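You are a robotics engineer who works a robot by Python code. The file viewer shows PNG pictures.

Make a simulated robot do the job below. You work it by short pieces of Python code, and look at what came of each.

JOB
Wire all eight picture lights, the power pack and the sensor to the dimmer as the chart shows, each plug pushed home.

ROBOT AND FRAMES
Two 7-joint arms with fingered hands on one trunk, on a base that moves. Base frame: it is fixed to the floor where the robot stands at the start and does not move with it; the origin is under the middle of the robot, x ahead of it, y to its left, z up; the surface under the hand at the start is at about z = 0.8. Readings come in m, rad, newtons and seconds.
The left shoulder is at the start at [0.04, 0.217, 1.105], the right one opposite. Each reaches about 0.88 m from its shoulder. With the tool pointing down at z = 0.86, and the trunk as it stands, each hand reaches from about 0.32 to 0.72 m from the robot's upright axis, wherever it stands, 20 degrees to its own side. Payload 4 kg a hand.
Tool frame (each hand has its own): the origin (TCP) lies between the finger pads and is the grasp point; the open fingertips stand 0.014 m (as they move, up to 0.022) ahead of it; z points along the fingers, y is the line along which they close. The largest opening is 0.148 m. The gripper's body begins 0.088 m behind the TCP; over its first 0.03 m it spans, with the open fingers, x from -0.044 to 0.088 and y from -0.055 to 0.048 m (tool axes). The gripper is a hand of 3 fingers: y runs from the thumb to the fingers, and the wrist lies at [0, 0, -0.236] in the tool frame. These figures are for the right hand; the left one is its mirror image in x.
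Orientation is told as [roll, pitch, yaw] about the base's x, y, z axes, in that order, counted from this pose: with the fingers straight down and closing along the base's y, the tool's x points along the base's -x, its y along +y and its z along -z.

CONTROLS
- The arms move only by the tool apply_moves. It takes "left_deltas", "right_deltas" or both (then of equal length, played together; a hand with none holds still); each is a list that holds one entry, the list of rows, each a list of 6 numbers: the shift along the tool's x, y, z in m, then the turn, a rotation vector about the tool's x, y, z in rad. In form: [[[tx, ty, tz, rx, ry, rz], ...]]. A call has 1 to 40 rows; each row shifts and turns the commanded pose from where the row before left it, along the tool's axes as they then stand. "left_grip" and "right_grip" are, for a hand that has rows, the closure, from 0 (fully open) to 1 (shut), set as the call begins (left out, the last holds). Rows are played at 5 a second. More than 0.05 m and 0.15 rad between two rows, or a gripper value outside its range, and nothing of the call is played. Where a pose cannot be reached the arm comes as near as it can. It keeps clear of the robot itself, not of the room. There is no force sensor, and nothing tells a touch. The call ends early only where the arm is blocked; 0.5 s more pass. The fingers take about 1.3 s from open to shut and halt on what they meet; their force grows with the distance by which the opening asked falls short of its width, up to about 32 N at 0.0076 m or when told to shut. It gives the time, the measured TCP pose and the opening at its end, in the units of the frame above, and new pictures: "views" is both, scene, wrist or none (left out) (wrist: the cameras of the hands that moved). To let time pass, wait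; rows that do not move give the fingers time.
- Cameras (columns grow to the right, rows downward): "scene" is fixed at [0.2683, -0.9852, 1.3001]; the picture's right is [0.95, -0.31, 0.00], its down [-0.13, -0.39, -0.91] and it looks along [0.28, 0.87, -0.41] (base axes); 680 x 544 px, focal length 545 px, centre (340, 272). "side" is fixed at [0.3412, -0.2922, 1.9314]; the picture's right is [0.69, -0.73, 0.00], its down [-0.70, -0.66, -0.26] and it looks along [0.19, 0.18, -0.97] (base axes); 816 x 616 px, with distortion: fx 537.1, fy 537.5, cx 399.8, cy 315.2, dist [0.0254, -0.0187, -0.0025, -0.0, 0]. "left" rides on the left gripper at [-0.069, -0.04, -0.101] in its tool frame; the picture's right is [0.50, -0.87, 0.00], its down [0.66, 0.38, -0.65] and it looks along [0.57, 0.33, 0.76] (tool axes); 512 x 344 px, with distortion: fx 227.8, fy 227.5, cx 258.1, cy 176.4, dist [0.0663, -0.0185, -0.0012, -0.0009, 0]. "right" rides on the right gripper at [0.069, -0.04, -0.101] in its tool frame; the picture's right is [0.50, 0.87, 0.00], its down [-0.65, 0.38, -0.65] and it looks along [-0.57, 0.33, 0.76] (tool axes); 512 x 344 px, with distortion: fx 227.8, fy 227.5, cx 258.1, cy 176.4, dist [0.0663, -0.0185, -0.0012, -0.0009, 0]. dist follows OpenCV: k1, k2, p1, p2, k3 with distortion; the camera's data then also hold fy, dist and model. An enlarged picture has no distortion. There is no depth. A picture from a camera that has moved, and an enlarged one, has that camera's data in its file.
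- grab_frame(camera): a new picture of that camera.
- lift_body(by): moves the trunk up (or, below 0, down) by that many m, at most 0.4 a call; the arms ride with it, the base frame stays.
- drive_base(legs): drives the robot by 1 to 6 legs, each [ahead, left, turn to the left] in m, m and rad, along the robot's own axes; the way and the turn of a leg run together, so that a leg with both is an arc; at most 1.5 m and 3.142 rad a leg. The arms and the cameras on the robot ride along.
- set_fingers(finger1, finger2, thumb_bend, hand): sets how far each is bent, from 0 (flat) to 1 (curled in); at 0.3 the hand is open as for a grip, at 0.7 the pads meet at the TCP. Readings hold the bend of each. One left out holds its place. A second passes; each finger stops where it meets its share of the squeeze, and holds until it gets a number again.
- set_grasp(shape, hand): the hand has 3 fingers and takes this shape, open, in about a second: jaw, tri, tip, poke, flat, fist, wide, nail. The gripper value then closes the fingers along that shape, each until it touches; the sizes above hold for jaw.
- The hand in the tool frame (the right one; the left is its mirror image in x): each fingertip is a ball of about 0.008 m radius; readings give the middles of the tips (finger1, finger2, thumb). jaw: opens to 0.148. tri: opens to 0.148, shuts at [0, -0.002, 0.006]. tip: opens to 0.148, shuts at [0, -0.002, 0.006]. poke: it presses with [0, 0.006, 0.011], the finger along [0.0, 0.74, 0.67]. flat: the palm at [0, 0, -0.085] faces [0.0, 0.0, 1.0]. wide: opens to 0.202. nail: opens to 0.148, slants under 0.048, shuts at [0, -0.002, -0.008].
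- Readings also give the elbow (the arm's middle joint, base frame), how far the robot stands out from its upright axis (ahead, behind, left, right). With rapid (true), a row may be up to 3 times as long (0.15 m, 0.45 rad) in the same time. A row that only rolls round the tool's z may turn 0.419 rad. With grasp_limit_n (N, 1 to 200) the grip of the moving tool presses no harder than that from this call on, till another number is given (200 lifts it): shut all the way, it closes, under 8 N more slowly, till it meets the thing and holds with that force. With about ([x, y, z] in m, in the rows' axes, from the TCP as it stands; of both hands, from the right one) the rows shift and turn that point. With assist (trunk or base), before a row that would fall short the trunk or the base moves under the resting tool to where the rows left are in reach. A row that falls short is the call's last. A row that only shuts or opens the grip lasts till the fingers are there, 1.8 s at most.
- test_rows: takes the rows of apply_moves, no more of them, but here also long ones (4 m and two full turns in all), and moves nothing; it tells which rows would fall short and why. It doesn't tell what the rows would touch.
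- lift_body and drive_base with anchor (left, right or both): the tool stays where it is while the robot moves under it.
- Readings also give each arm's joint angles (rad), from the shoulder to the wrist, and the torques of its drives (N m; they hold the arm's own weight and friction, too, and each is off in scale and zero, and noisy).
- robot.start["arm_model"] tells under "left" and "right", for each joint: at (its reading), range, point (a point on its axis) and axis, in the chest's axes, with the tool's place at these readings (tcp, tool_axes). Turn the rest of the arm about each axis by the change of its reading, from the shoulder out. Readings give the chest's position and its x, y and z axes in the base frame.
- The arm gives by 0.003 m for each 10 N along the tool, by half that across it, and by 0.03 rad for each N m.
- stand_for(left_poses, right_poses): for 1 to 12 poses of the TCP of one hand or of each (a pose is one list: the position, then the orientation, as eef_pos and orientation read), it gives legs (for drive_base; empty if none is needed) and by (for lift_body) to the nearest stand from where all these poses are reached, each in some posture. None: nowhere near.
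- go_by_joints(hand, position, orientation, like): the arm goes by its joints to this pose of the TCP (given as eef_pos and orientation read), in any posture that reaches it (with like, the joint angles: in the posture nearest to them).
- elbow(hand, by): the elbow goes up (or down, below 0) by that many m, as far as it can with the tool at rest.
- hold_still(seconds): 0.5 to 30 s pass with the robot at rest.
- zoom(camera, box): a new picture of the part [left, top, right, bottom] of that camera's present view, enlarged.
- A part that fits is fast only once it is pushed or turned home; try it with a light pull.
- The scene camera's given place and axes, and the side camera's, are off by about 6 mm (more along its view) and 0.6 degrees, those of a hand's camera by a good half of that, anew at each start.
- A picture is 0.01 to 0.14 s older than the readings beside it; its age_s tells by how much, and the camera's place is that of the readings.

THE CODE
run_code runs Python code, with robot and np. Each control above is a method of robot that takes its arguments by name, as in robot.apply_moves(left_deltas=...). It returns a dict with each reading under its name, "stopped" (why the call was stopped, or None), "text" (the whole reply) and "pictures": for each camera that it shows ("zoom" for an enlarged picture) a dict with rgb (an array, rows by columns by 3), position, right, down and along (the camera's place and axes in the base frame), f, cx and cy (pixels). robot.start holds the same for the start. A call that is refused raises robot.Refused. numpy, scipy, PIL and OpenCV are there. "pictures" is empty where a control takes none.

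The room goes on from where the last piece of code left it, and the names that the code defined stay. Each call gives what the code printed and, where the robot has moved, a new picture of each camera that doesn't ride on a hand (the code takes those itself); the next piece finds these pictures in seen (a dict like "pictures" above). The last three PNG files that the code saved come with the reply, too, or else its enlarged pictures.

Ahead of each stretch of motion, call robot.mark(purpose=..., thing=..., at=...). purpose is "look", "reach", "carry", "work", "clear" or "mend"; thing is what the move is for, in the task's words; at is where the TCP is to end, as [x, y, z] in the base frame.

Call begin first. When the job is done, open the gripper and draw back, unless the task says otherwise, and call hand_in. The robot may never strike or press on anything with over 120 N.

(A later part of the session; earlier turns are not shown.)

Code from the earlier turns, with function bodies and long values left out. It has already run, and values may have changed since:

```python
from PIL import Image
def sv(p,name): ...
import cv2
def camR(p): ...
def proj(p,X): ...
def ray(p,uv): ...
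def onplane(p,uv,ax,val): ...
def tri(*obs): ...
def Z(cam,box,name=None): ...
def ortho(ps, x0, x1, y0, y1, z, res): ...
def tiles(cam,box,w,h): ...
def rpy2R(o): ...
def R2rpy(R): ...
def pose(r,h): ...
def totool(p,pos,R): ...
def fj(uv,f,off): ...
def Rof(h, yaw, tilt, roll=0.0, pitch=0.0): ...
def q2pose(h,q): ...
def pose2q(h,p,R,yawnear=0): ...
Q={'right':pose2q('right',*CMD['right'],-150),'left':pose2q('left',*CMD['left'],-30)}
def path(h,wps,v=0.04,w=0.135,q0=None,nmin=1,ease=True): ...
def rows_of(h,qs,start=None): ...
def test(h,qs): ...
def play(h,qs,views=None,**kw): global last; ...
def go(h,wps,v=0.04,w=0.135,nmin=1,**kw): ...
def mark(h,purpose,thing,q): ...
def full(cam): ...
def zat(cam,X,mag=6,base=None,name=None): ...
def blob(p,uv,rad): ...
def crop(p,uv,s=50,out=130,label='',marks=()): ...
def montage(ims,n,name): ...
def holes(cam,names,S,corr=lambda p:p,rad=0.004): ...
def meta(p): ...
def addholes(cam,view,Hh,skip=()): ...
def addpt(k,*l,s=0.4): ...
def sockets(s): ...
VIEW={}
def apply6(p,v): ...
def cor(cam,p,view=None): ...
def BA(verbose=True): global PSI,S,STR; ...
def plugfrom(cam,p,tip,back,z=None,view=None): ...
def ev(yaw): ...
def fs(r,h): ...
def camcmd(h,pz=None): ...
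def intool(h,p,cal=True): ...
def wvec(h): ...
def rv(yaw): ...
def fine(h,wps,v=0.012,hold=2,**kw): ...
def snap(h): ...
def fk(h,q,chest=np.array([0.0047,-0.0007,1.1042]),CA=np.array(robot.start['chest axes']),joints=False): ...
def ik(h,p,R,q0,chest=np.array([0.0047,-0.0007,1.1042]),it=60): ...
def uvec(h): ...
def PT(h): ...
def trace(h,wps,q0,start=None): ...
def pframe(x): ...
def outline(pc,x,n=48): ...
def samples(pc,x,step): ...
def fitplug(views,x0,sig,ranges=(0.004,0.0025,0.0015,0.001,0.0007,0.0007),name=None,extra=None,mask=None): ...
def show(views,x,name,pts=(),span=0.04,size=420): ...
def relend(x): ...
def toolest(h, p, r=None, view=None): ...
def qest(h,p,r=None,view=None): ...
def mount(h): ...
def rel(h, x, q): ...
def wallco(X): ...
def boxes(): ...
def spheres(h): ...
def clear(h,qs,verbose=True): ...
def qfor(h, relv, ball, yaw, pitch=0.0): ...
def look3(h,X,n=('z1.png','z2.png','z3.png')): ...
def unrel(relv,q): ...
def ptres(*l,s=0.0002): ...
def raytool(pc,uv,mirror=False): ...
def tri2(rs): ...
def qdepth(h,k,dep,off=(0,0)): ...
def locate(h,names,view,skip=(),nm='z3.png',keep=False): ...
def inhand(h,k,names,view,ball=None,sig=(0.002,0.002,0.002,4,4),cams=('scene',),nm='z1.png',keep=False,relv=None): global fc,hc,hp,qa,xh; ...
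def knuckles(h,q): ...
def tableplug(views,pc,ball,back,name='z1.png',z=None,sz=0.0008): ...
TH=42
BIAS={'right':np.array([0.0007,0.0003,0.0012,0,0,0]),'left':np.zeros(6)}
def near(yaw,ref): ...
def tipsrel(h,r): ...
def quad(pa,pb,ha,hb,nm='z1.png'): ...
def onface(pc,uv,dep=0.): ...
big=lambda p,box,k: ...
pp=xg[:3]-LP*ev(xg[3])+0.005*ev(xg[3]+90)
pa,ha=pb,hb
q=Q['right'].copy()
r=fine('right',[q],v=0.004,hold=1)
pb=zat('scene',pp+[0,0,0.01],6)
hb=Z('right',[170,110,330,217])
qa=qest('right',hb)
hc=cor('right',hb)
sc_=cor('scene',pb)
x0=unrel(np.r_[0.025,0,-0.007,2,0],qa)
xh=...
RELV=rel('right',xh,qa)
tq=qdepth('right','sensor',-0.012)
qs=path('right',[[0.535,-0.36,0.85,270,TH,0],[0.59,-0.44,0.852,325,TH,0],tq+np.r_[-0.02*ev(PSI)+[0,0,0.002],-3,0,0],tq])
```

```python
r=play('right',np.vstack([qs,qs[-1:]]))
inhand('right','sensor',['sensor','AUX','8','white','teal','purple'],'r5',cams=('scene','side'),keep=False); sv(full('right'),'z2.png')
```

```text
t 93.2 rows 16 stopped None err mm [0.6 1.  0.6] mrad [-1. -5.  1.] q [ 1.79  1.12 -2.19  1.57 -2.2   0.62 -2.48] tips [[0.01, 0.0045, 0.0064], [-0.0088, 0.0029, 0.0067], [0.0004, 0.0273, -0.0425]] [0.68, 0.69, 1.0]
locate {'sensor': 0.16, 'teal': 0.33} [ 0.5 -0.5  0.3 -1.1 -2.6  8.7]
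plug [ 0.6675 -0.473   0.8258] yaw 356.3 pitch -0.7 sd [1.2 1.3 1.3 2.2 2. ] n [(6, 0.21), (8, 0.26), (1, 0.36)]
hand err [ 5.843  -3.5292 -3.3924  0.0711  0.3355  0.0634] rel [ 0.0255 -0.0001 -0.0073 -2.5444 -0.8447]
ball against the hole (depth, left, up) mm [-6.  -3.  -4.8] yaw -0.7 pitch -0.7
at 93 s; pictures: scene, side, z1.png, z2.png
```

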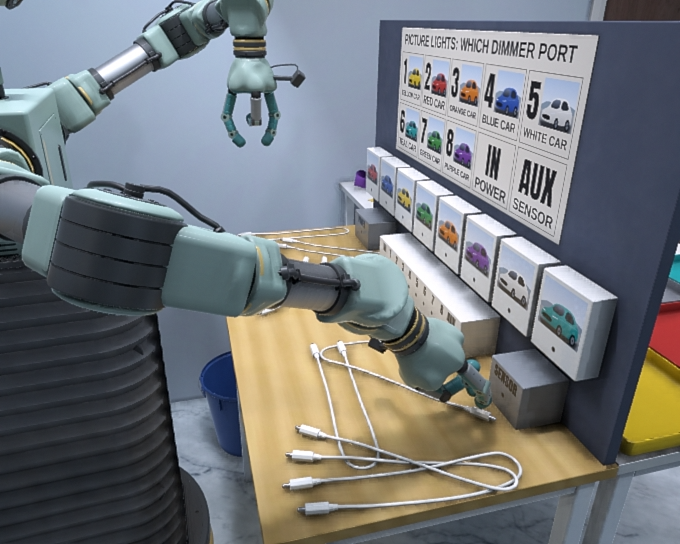

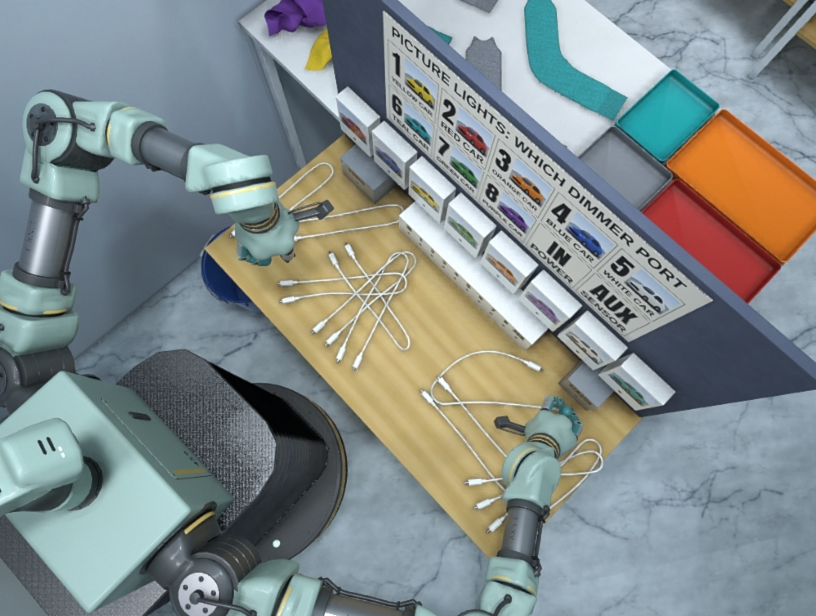

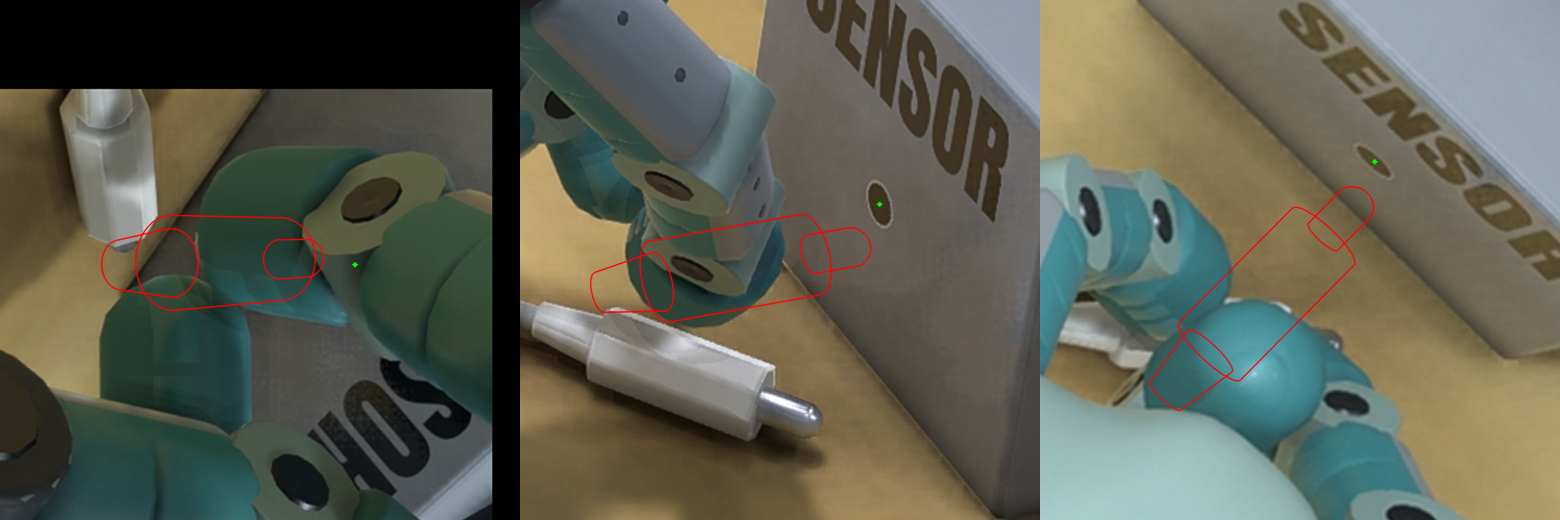

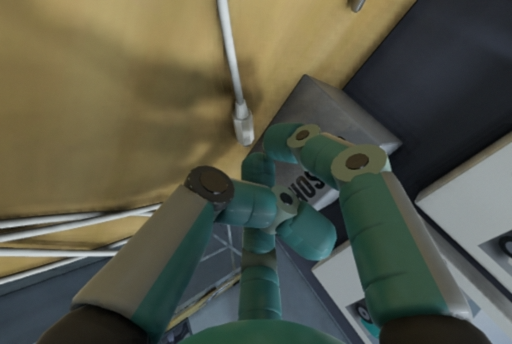

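```python
robot.mark(purpose='mend',thing='finger shape for the plugs',at=[0.4443,0.0776,1.086])
r=robot.set_grasp(shape='nail',hand='left'); fs(r,'left')
r=robot.apply_moves(left_deltas=[[[0,0,0,0,0,0]]],left_grip=0.85); fs(r,'left')
r=robot.hold_still(seconds=0.6); fs(r,'left')
p1=zat('scene',[0.444,0.078,1.11],6,name='z1.png'); hp=Z('left',[150,90,370,238],'z2.png'); ps=zat('side',[0.60,-0.42,0.81],4,name='z3.png')
```

```text
94.1 [[-0.0688, 0.0399, 0.0055], [0.0697, 0.0398, 0.0066], [-0.0003, -0.0754, 0.0082]] [0.31, 0.31, 0.34] 0.1359 nail pos err [0.5 1.1 2.1]
98.0 [[-0.0161, 0.0101, -0.0073], [0.0173, 0.0091, -0.0084], [0.0, -0.0189, -0.008]] [0.7, 0.7, 0.57] 0.022 nail pos err [0.7 1.1 0.4]
98.6 [[-0.0161, 0.0101, -0.0073], [0.0173, 0.0091, -0.0084], [0.0, -0.0189, -0.008]] [0.7, 0.7, 0.57] 0.022 nail pos err [0.4 0.8 0.5]
at 99 s; pictures: scene, side, z1.png, z2.png, z3.png
```

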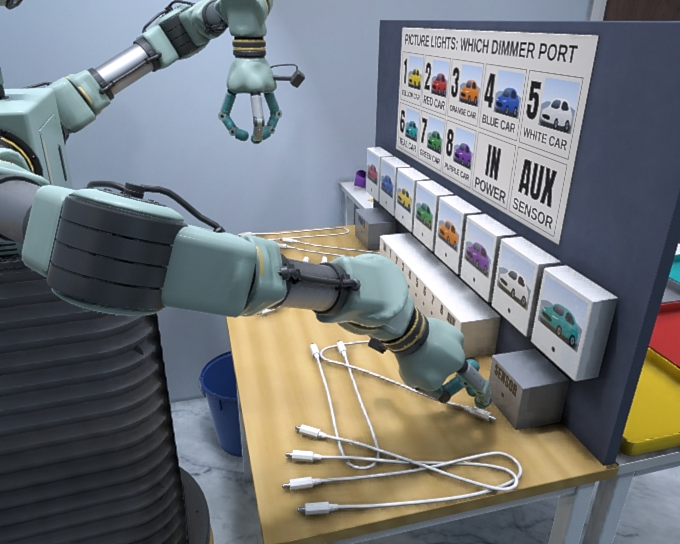

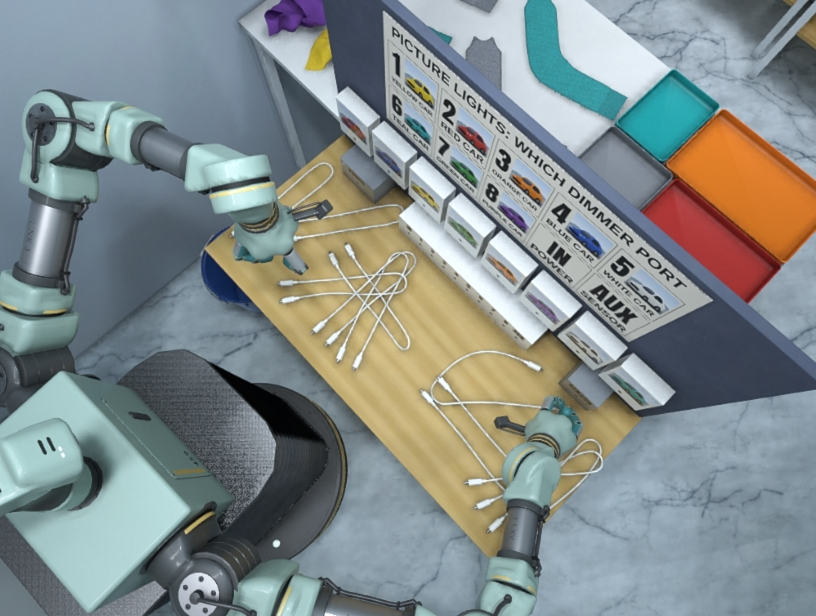

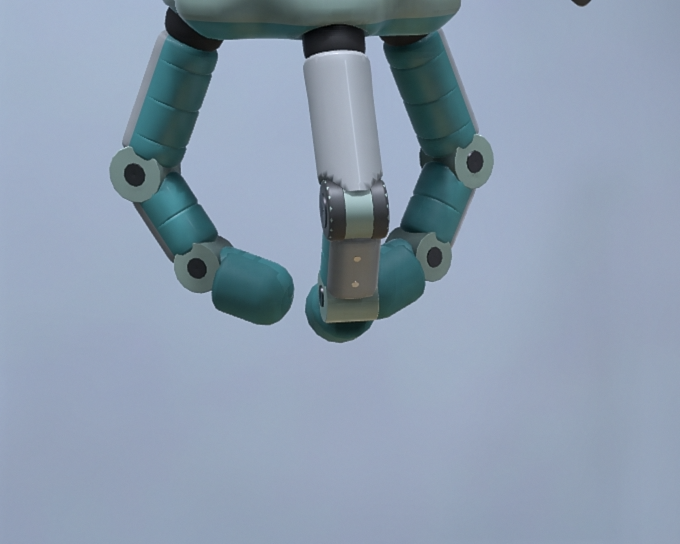

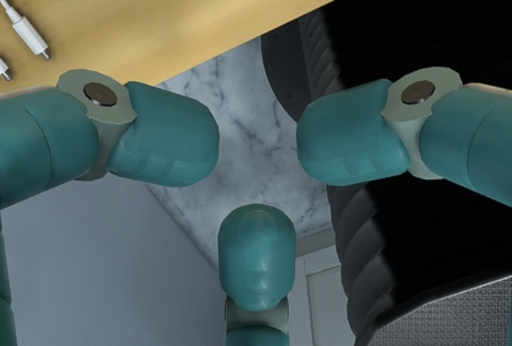

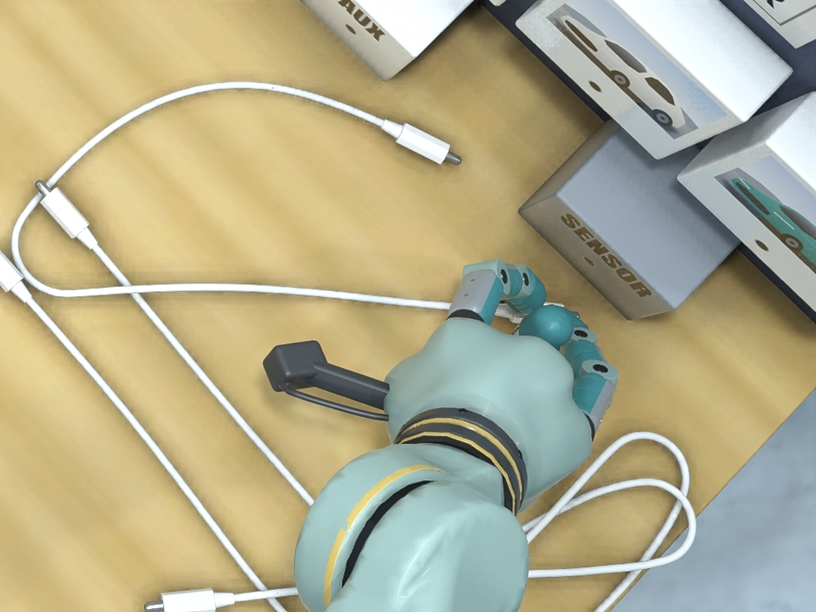

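```python
VIEW.pop('r5',None)
p1=zat('scene',[0.64,-0.48,0.81],6,name='z2.png'); hp=Z('right',[190,85,300,160],'z3.png')
```

```text
at 99 s; pictures: z2.png, z3.png
```

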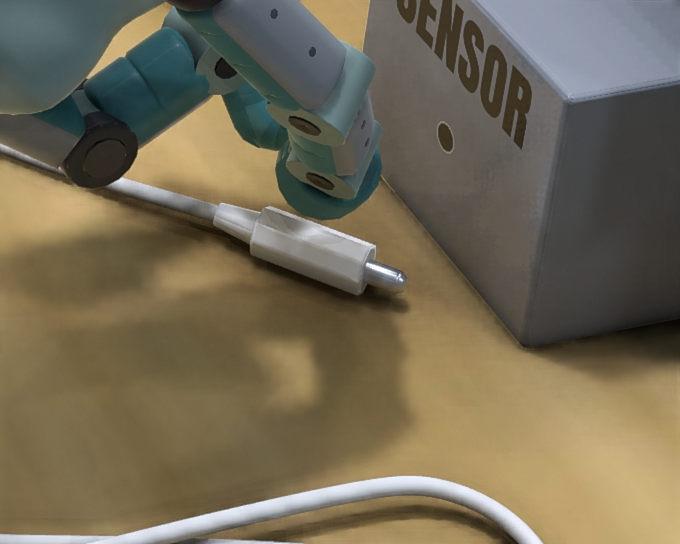

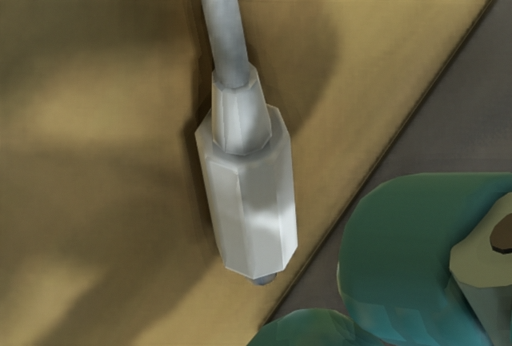

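```python
sc_=cor('scene',p1); hc=cor('right',hp)
xg=tableplug([hc,sc_],sc_,(395,281),(217,214),name='z1.png')
LP=0.0255
pp=xg[:3]-LP*ev(xg[3]); tq=np.r_[pp[:2],0.8088,near(xg[3],330),TH,0]-BIAS['right']; print(tq,wallco(xg[:3])); clear('right',[tq]); print(knuckles('right',tq))
```

```text
plug [ 0.6529 -0.487   0.8073] yaw -50.7 pitch 0.4 sd [0.3 0.3 0.4 0.9 0.8] n [(86, 0.15), (105, 0.1)]
[  0.6358  -0.4677   0.8072 309.2604  42.       0.    ] [-0.0199 -0.5092  0.8073]
clear [('pip1', 'sensor', -1), ('thumbk', 'table', 5), ('cam', 'dimmer', 36), ('thumb', 'sensor', 37)]
[[-0.0012 -0.442   0.8615]
 [-0.0053 -0.4673  0.8288]
 [-0.09   -0.5227  0.8615]]
at 99 s; pictures: z1.png
```

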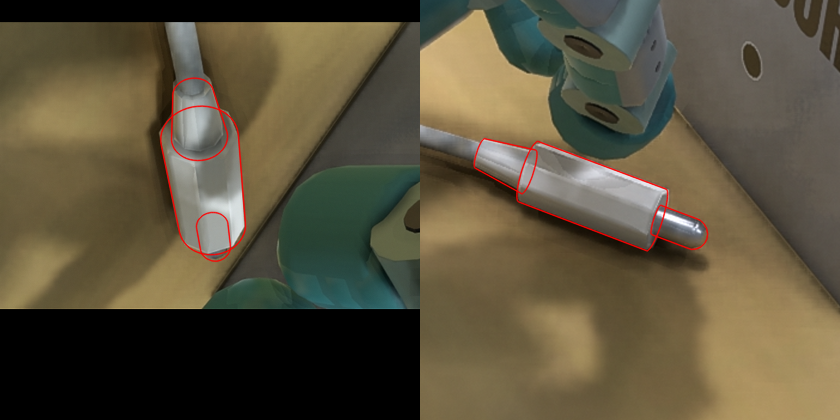

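```python
tq[3]+=5; 
mark('right','mend','plug of the sensor cable',tq)
r=robot.set_fingers(finger1=0.638,finger2=0.638,hand='right'); fs(r,'right')
qs=path('right',[tq+np.r_[-0.004*ev(PSI)[:2],0.02,3,0,0],tq+[0,0,0.008,0,0,0],tq],v=0.008); clear('right',qs)
r=play('right',np.vstack([qs,qs[-1:],qs[-1:]]),grasp_limit_n=18)
pa=zat('scene',pp+[0,0,0.01],6); ha=Z('right',[170,110,330,217]); print(qest('right',ha,r))
r=robot.set_fingers(finger1=0.7,finger2=0.7,hand='right'); fs(r,'right'); print(r['right_joint torques'])
pb=zat('scene',pp+[0,0,0.01],6); hb=Z('right',[170,110,330,217]); print(qest('right',hb,r))
quad(pa,pb,ha,hb)
```

```text
100.0 [[0.0187, 0.0103, 0.0059], [-0.0172, 0.0096, 0.0075], [0.0005, 0.0281, -0.0412]] [0.63, 0.63, 1.0] 0.0379 fingers pos err [0.5 1.  0.5]
clear [('pip1', 'sensor', 3), ('thumbk', 'table', 5), ('cam', 'table', 37), ('thumb', 'sensor', 38)]
t 102.6 rows 12 stopped None err mm [ 0.3 -0.3  0.9] mrad [ 6. -0.  5.] q [ 1.66  0.85 -2.13  1.54 -2.69  1.34 -1.69] tips [[0.0185, 0.0111, 0.0054], [-0.018, 0.0111, 0.0063], [-0.0001, 0.0281, -0.0383]] [0.63, 0.63, 1.0]
[  0.6358  -0.468    0.8081 314.5593  41.7645   0.3313]
103.8 [[0.0118, 0.0071, 0.009], [-0.0116, 0.0072, 0.0086], [-0.0001, 0.0281, -0.0383]] [0.66, 0.65, 0.99] 0.0383 fingers pos err [1.5 1.1 4.8]
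[13.25, -0.83, 2.67, -1.2, 0.66, -0.01, 0.02]
[  0.6365  -0.4663   0.8113 314.5759  41.9857   0.4062]
at 104 s; pictures: scene, side, z1.png
```

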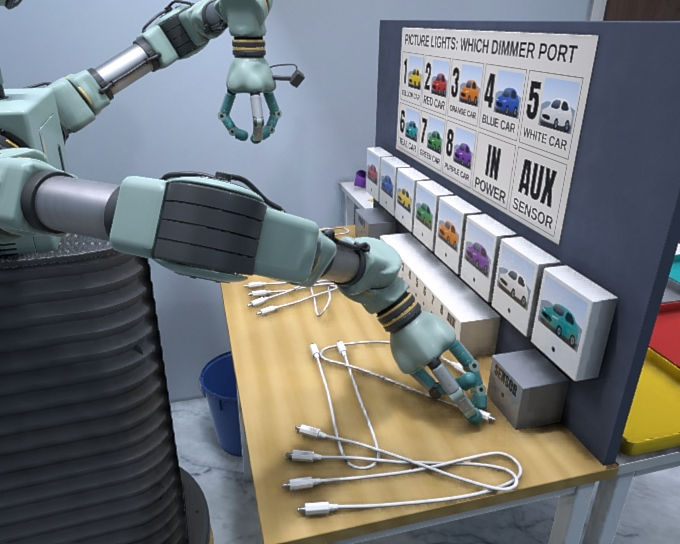

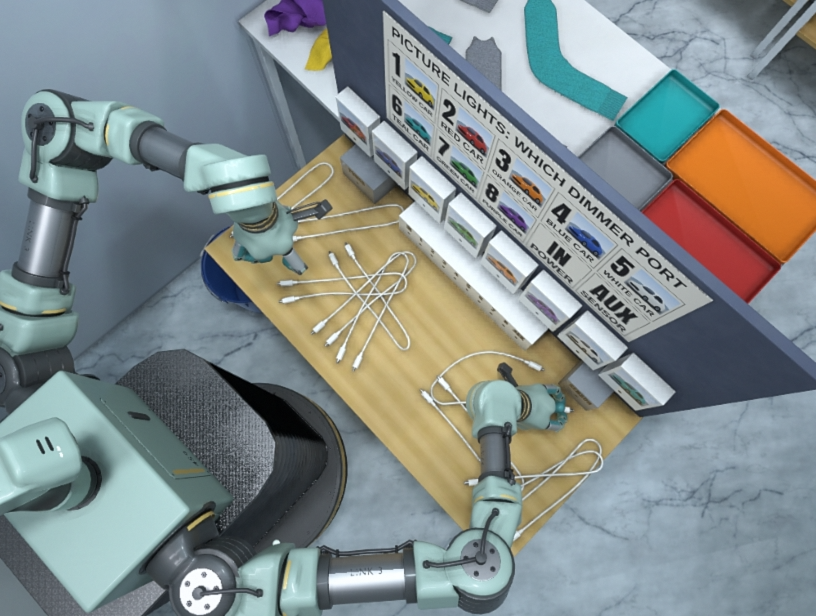

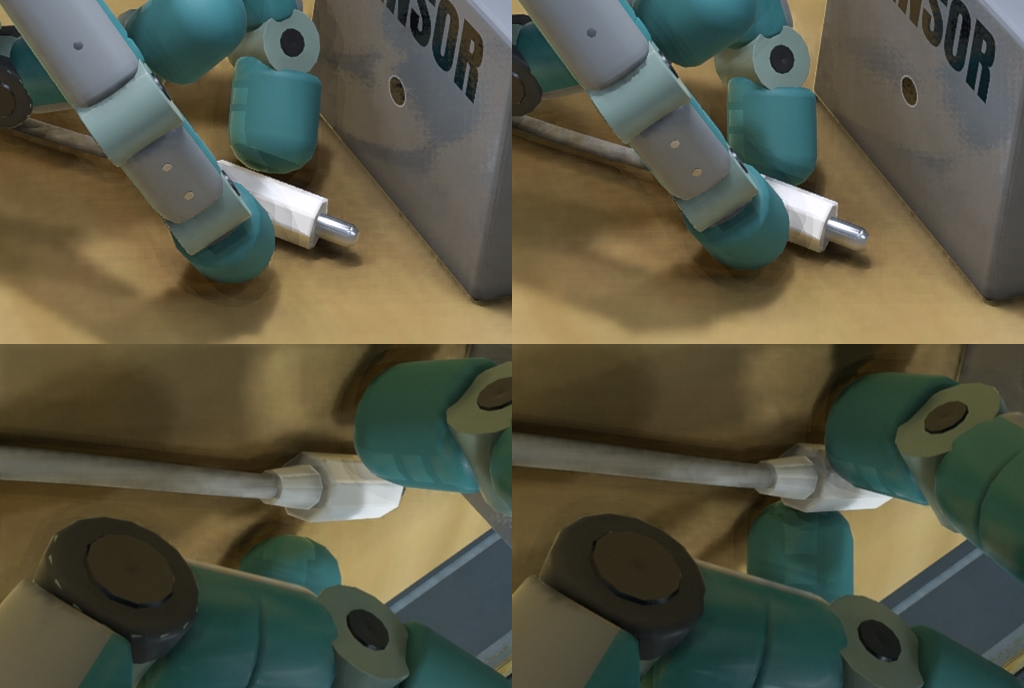

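```python
mark('right','carry','plug of the sensor cable',np.r_[S['sensor']-0.03*ev(PSI),360+PSI,TH,0])
q=Q['right'].copy(); q[2]+=0.006; q2=q.copy(); q2[2]+=0.010; q2[:3]-=0.003*ev(PSI)
r=play('right',np.vstack([path('right',[q],v=0.0015,ease=False),path('right',[q2],v=0.004,q0=q,ease=False),[q2]]))
ims=[]
def hs(h='right',lab=''):
    p=Z(h,[205,125,290,182] if h=='right' else [226,125,311,182]); im=cv2.resize(p['rgb'],(512,344))
    for x in range(0,512,64): cv2.line(im,(x,0),(x,343),(255,255,0),1) if x in (128,256) else None
    cv2.line(im,(0,172),(511,172),(255,255,0),1); cv2.putText(im,lab,(4,16),0,0.6,(255,255,0),1); ims.append(im); return p
hs(lab=str(r['time_s']))
for i in range(3):
    r=robot.hold_still(seconds=1.5); fs(r,'right'); hs(lab=str(r['time_s']))
montage(ims,2,'z1.png')
```

```text
t 105.9 rows 8 stopped None err mm [-0.1  1.6  1.6] mrad [ 4. -4. -3.] q [ 1.7   0.86 -2.13  1.58 -2.68  1.38 -1.7 ] tips [[0.0072, 0.0034, 0.0078], [-0.0085, 0.0033, 0.0074], [-0.0009, 0.0278, -0.0397]] [0.69, 0.69, 1.0]
107.5 [[0.0072, 0.0034, 0.0078], [-0.0085, 0.0033, 0.0074], [0.0001, 0.0276, -0.0413]] [0.69, 0.69, 1.0] 0.0408 fingers pos err [-0.1  1.7  1.5]
109.0 [[0.0072, 0.0034, 0.0078], [-0.0085, 0.0033, 0.0074], [0.0001, 0.0278, -0.0412]] [0.69, 0.69, 1.0] 0.0403 fingers pos err [-0.1  1.6  1.5]
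110.5 [[0.0072, 0.0034, 0.0078], [-0.0085, 0.0033, 0.0074], [0.0007, 0.0268, -0.0422]] [0.69, 0.69, 1.0] 0.0408 fingers pos err [-0.1  1.6  1.5]
at 110 s; pictures: scene, side, z1.png
```

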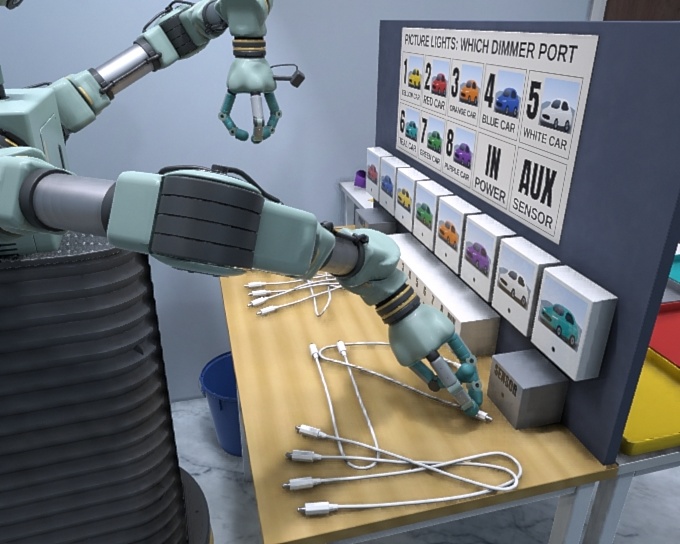

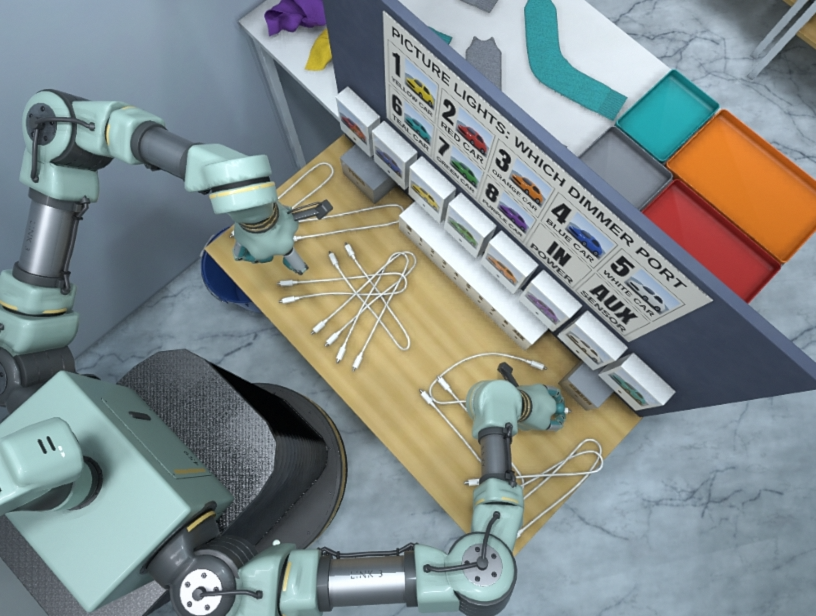

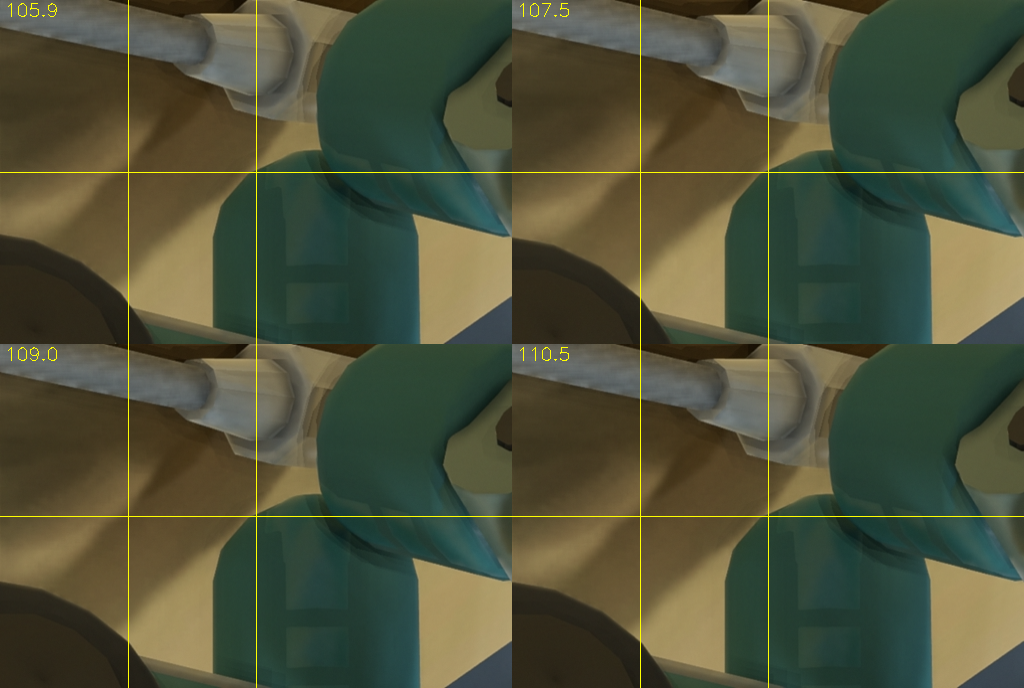

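```python
Image.fromarray(big(pb,(240,230,480,400),5)).save('z1.png')
Image.fromarray(big(pa,(240,230,480,400),5)).save('z2.png')
```

```text
at 110 s; pictures: z1.png, z2.png
```

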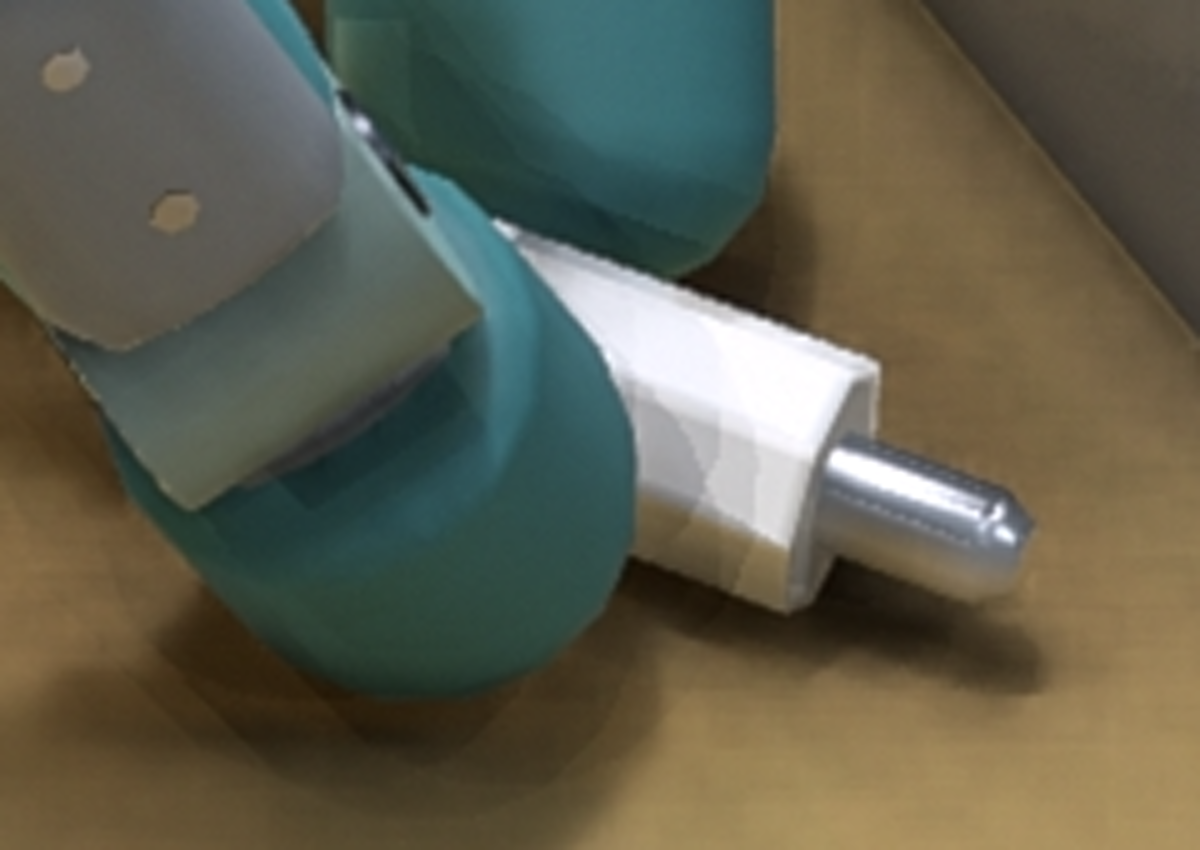

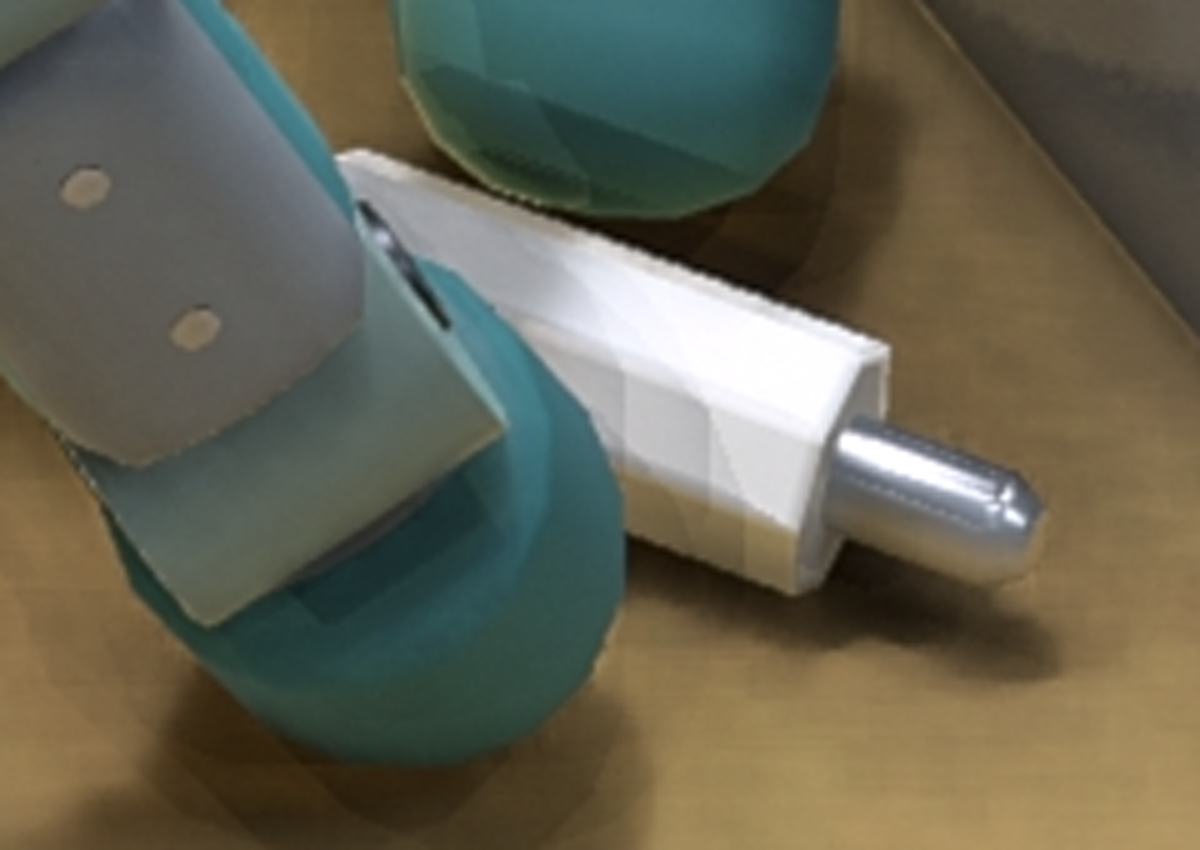

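```python
sc_=cor('scene',pb); e1=ev(311); e2=ev(41)
F=onplane(sc_,(240+835/5,230+485/5),2,0.8065)
for lat in (-0.013,-0.0145,-0.016):
    o,d_=ray(sc_,(240+420/5,230+483/5)); X=o+d_*(((F-o)@e2+lat)/(d_@e2)); print(lat,'station',(F-X)@e1,'height over axis',X[2]-F[2])
o,d_=ray(sc_,(240+560/5,230+65/5)); X=o+d_*(((F-o)@e2+0.0145)/(d_@e2)); print('far finger',(F-X)@e1,X[2]-F[2])
sa=cor('scene',pa); F=onplane(sa,(240+845/5,230+468/5),2,0.8067); e1=ev(309.3); e2=ev(39.3)
for lat,uv in ((-0.0203,(410,552)),(0.0208,(615,0))):
    o,d_=ray(sa,(240+uv[0]/5,230+uv[1]/5)); X=o+d_*(((F-o)@e2+lat)/(d_@e2)); print('open',(F-X)@e1,X[2]-F[2])
```

```text
-0.013 station 0.015579296767200719 height over axis 0.0025901259599078186
-0.0145 station 0.015229179084950008 height over axis 0.003806129510430245
-0.016 station 0.014879061402699276 height over axis 0.0050221330609527826
far finger 0.01828736176780327 0.006515537878936106
open 0.013747871831091444 0.003108427499751487
open 0.018719000995555422 0.004840899812177835
at 110 s; pictures: none, as the robot has not moved
```

```python
def survey(name='z1.png',res=0.0007,x0=0.30,x1=0.78,y0=-0.64,y1=0.36,cam='side'):
    T=[cor(cam,p) for p in (tiles('side',[190,130,650,570],240,180) if cam=='side' else tiles('scene',[205,205,530,530],180,144))]
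    Image.fromarray(ortho(T,x0,x1,y0,y1,0.805,res)).save(name); return T
T_side=survey()
pm=Z('side',[305,235,435,380],'z2.png'); pm2=Z('scene',[240,245,390,325],'z3.png')
```

```text
at 110 s; pictures: z1.png, z2.png, z3.png
```

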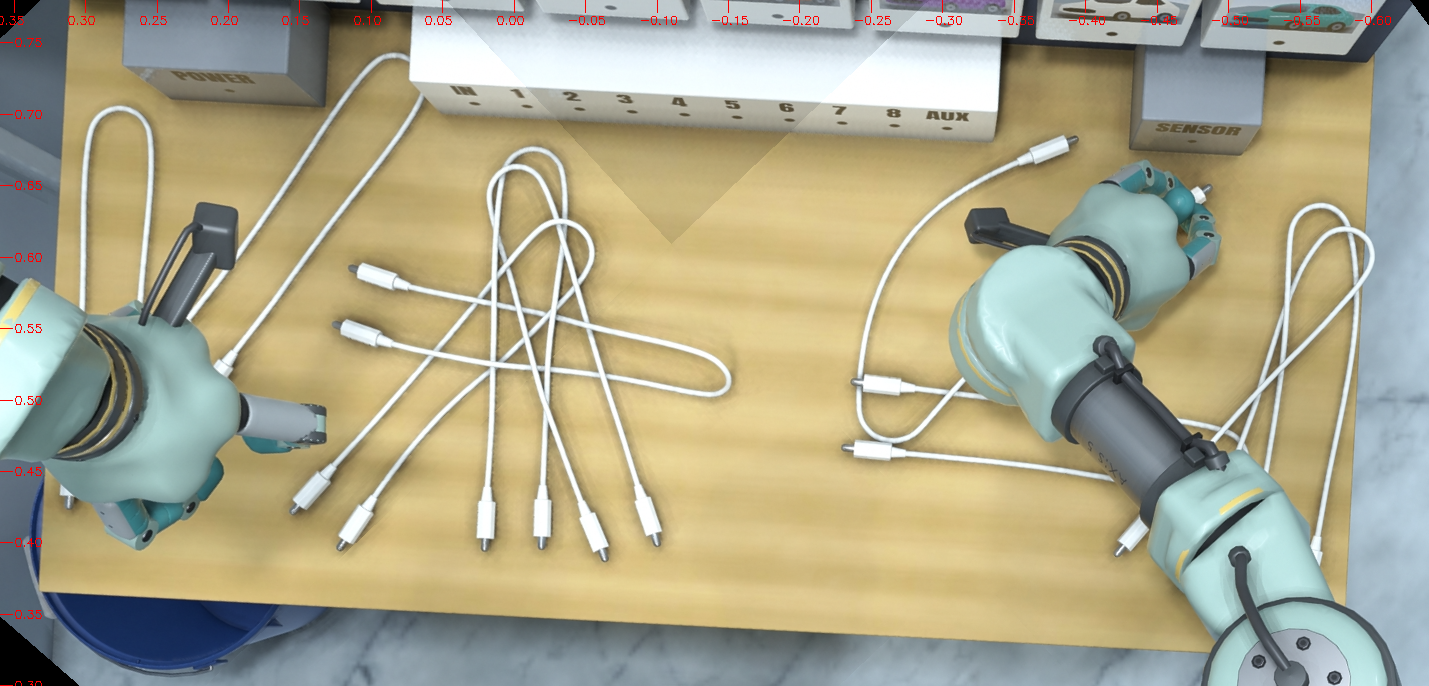

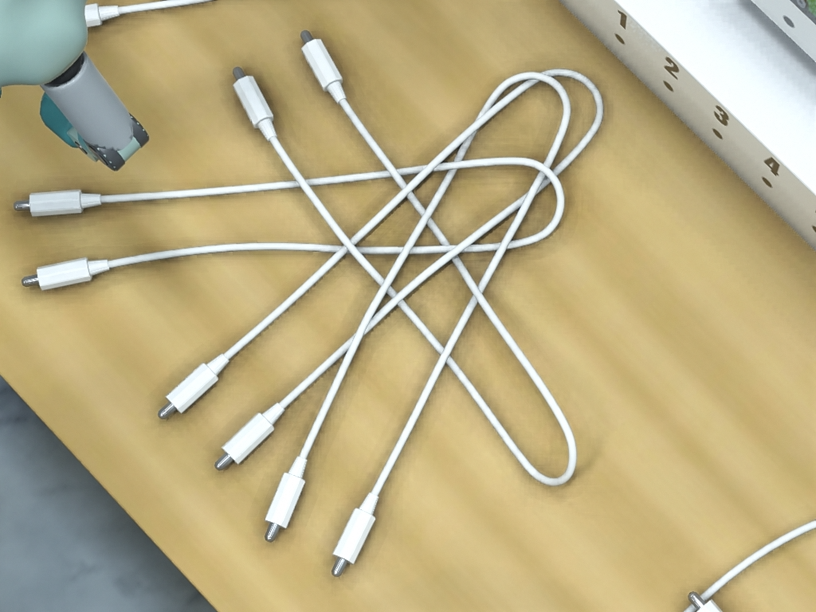

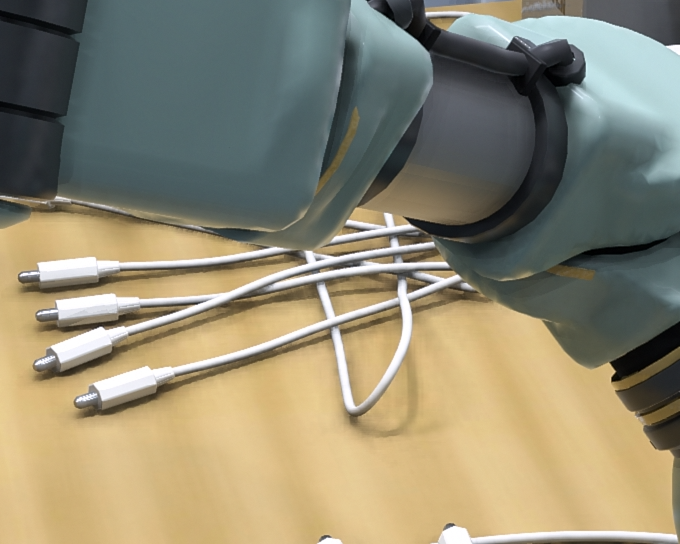

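```python
pmc=cor('side',pm); xc=tableplug([pmc],pmc,(21,206),(101,200),name='z1.png')
yw=xc[3]+90; TH=0
cen=xc[:3]-0.0198*ev(xc[3]); tq=np.r_[(cen+(0.0072+0.005)*ev(yw))[:2],0.83,yw,0,0]; print(tq)
mark('left','reach','plug of a light cable',tq-[0,0,0.03,0,0,0])
qs=path('left',[tq+[0,0,0.05,-8,0,0],tq]); clear('left',qs); print(len(qs),test('left',qs))
r=play('left',np.vstack([qs,qs[-1:]]),left_grip=0.78,grasp_limit_n=5)
hl=full('left'); Image.fromarray(cv2.resize(hl['rgb'],None,fx=2,fy=2,interpolation=cv2.INTER_CUBIC)).save('z2.png'); p1=zat('scene',cen+[0,0,0.02],6,name='z3.png')
```

```text
plug [0.4231 0.1532 0.8068] yaw 138.2 pitch 0.1 sd [0.3 0.4 0.8 1.  1.5] n [(50, 0.01)]
[  0.4297   0.1309   0.83   228.189    0.       0.    ]
clear [('thumbk', 'table', 62), ('pip1', 'table', 62), ('pip-1', 'table', 62), ('thumb', 'table', 65)]
20 every row is in reach
left fingertips at the last pose, as now bent (base frame): [[0.416, 0.141, 0.845], [0.441, 0.119, 0.845], [0.447, 0.152, 0.845]]
t 115.2 rows 21 stopped None err mm [-1.   0.8  0.3] mrad [ 3. -3. -1.] q [ 1.4   0.62 -1.44  2.03 -2.37  2.03  1.56] tips [[-0.0211, 0.0117, -0.0087], [0.0213, 0.0122, -0.0089], [0.0005, -0.0238, -0.0081]] [0.66, 0.66, 0.54]
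at 115 s; pictures: scene, side, z1.png, z2.png, z3.png
```

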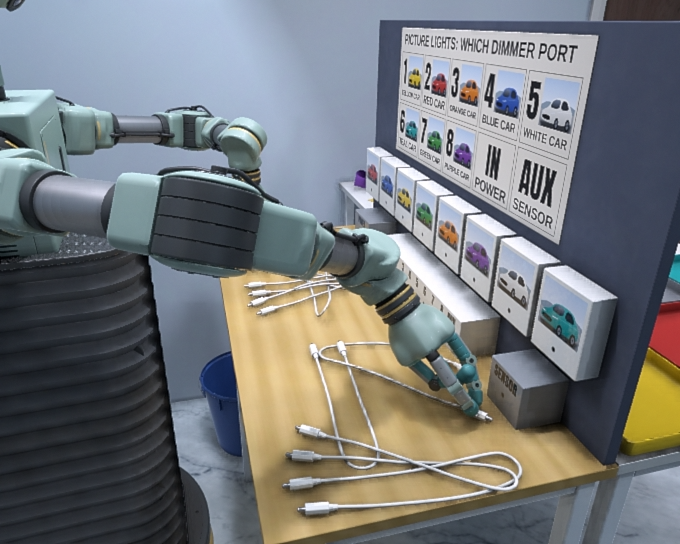

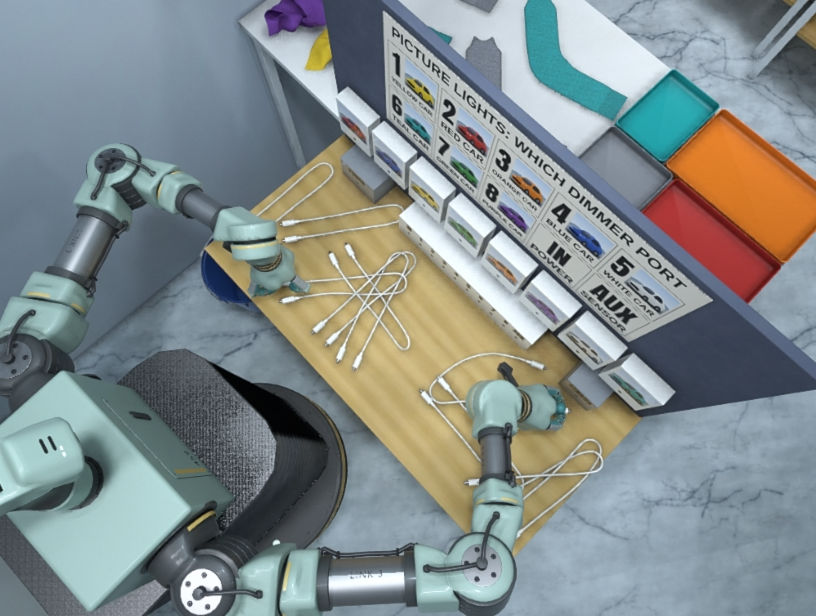

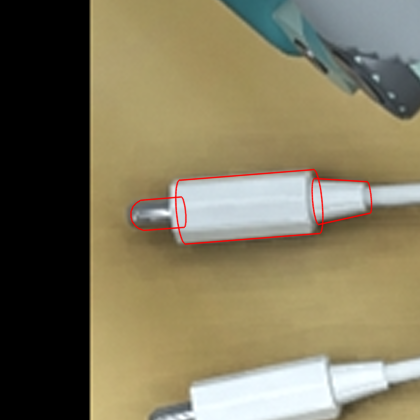

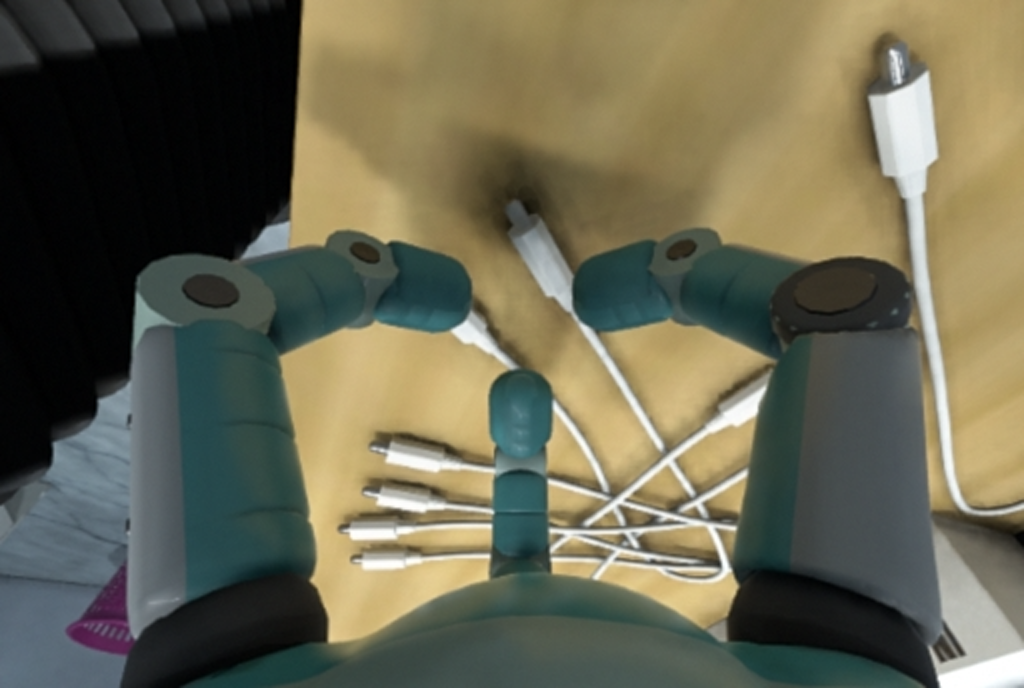

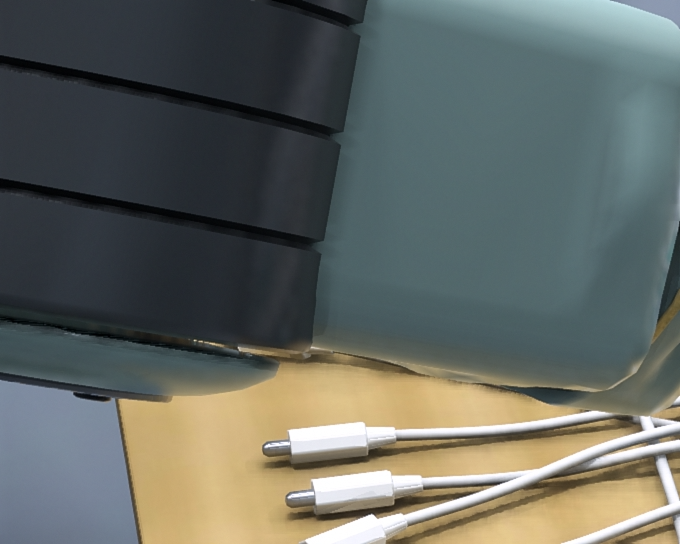

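```python
survey('z1.png')
p=robot.grab_frame(camera='left')['pictures']['left']; 
from PIL import Image
Image.fromarray(p['rgb']).resize((1024,688),Image.LANCZOS).save('z2.png')
p=robot.grab_frame(camera='scene')['pictures']['scene']; Image.fromarray(p['rgb']).resize((1360,1088),Image.LANCZOS).save('z3.png')
import dis
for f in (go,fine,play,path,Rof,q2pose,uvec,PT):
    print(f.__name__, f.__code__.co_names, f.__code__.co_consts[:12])
```

```text
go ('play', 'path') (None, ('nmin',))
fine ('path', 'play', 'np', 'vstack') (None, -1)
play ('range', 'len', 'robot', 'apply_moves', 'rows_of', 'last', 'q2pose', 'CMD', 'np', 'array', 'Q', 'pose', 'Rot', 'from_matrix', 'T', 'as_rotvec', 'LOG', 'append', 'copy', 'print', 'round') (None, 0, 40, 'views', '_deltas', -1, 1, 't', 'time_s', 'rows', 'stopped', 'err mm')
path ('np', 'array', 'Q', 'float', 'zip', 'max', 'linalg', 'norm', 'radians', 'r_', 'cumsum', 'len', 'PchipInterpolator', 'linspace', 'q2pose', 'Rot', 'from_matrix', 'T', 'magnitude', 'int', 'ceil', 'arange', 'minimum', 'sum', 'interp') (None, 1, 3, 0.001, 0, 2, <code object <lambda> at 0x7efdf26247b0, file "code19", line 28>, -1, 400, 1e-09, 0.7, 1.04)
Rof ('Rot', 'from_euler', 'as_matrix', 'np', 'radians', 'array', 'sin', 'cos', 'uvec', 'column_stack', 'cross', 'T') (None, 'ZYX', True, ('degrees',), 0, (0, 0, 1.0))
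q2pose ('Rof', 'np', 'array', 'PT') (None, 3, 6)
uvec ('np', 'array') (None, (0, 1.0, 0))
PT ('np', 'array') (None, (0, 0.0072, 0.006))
at 115 s; pictures: z1.png, z2.png, z3.png
```

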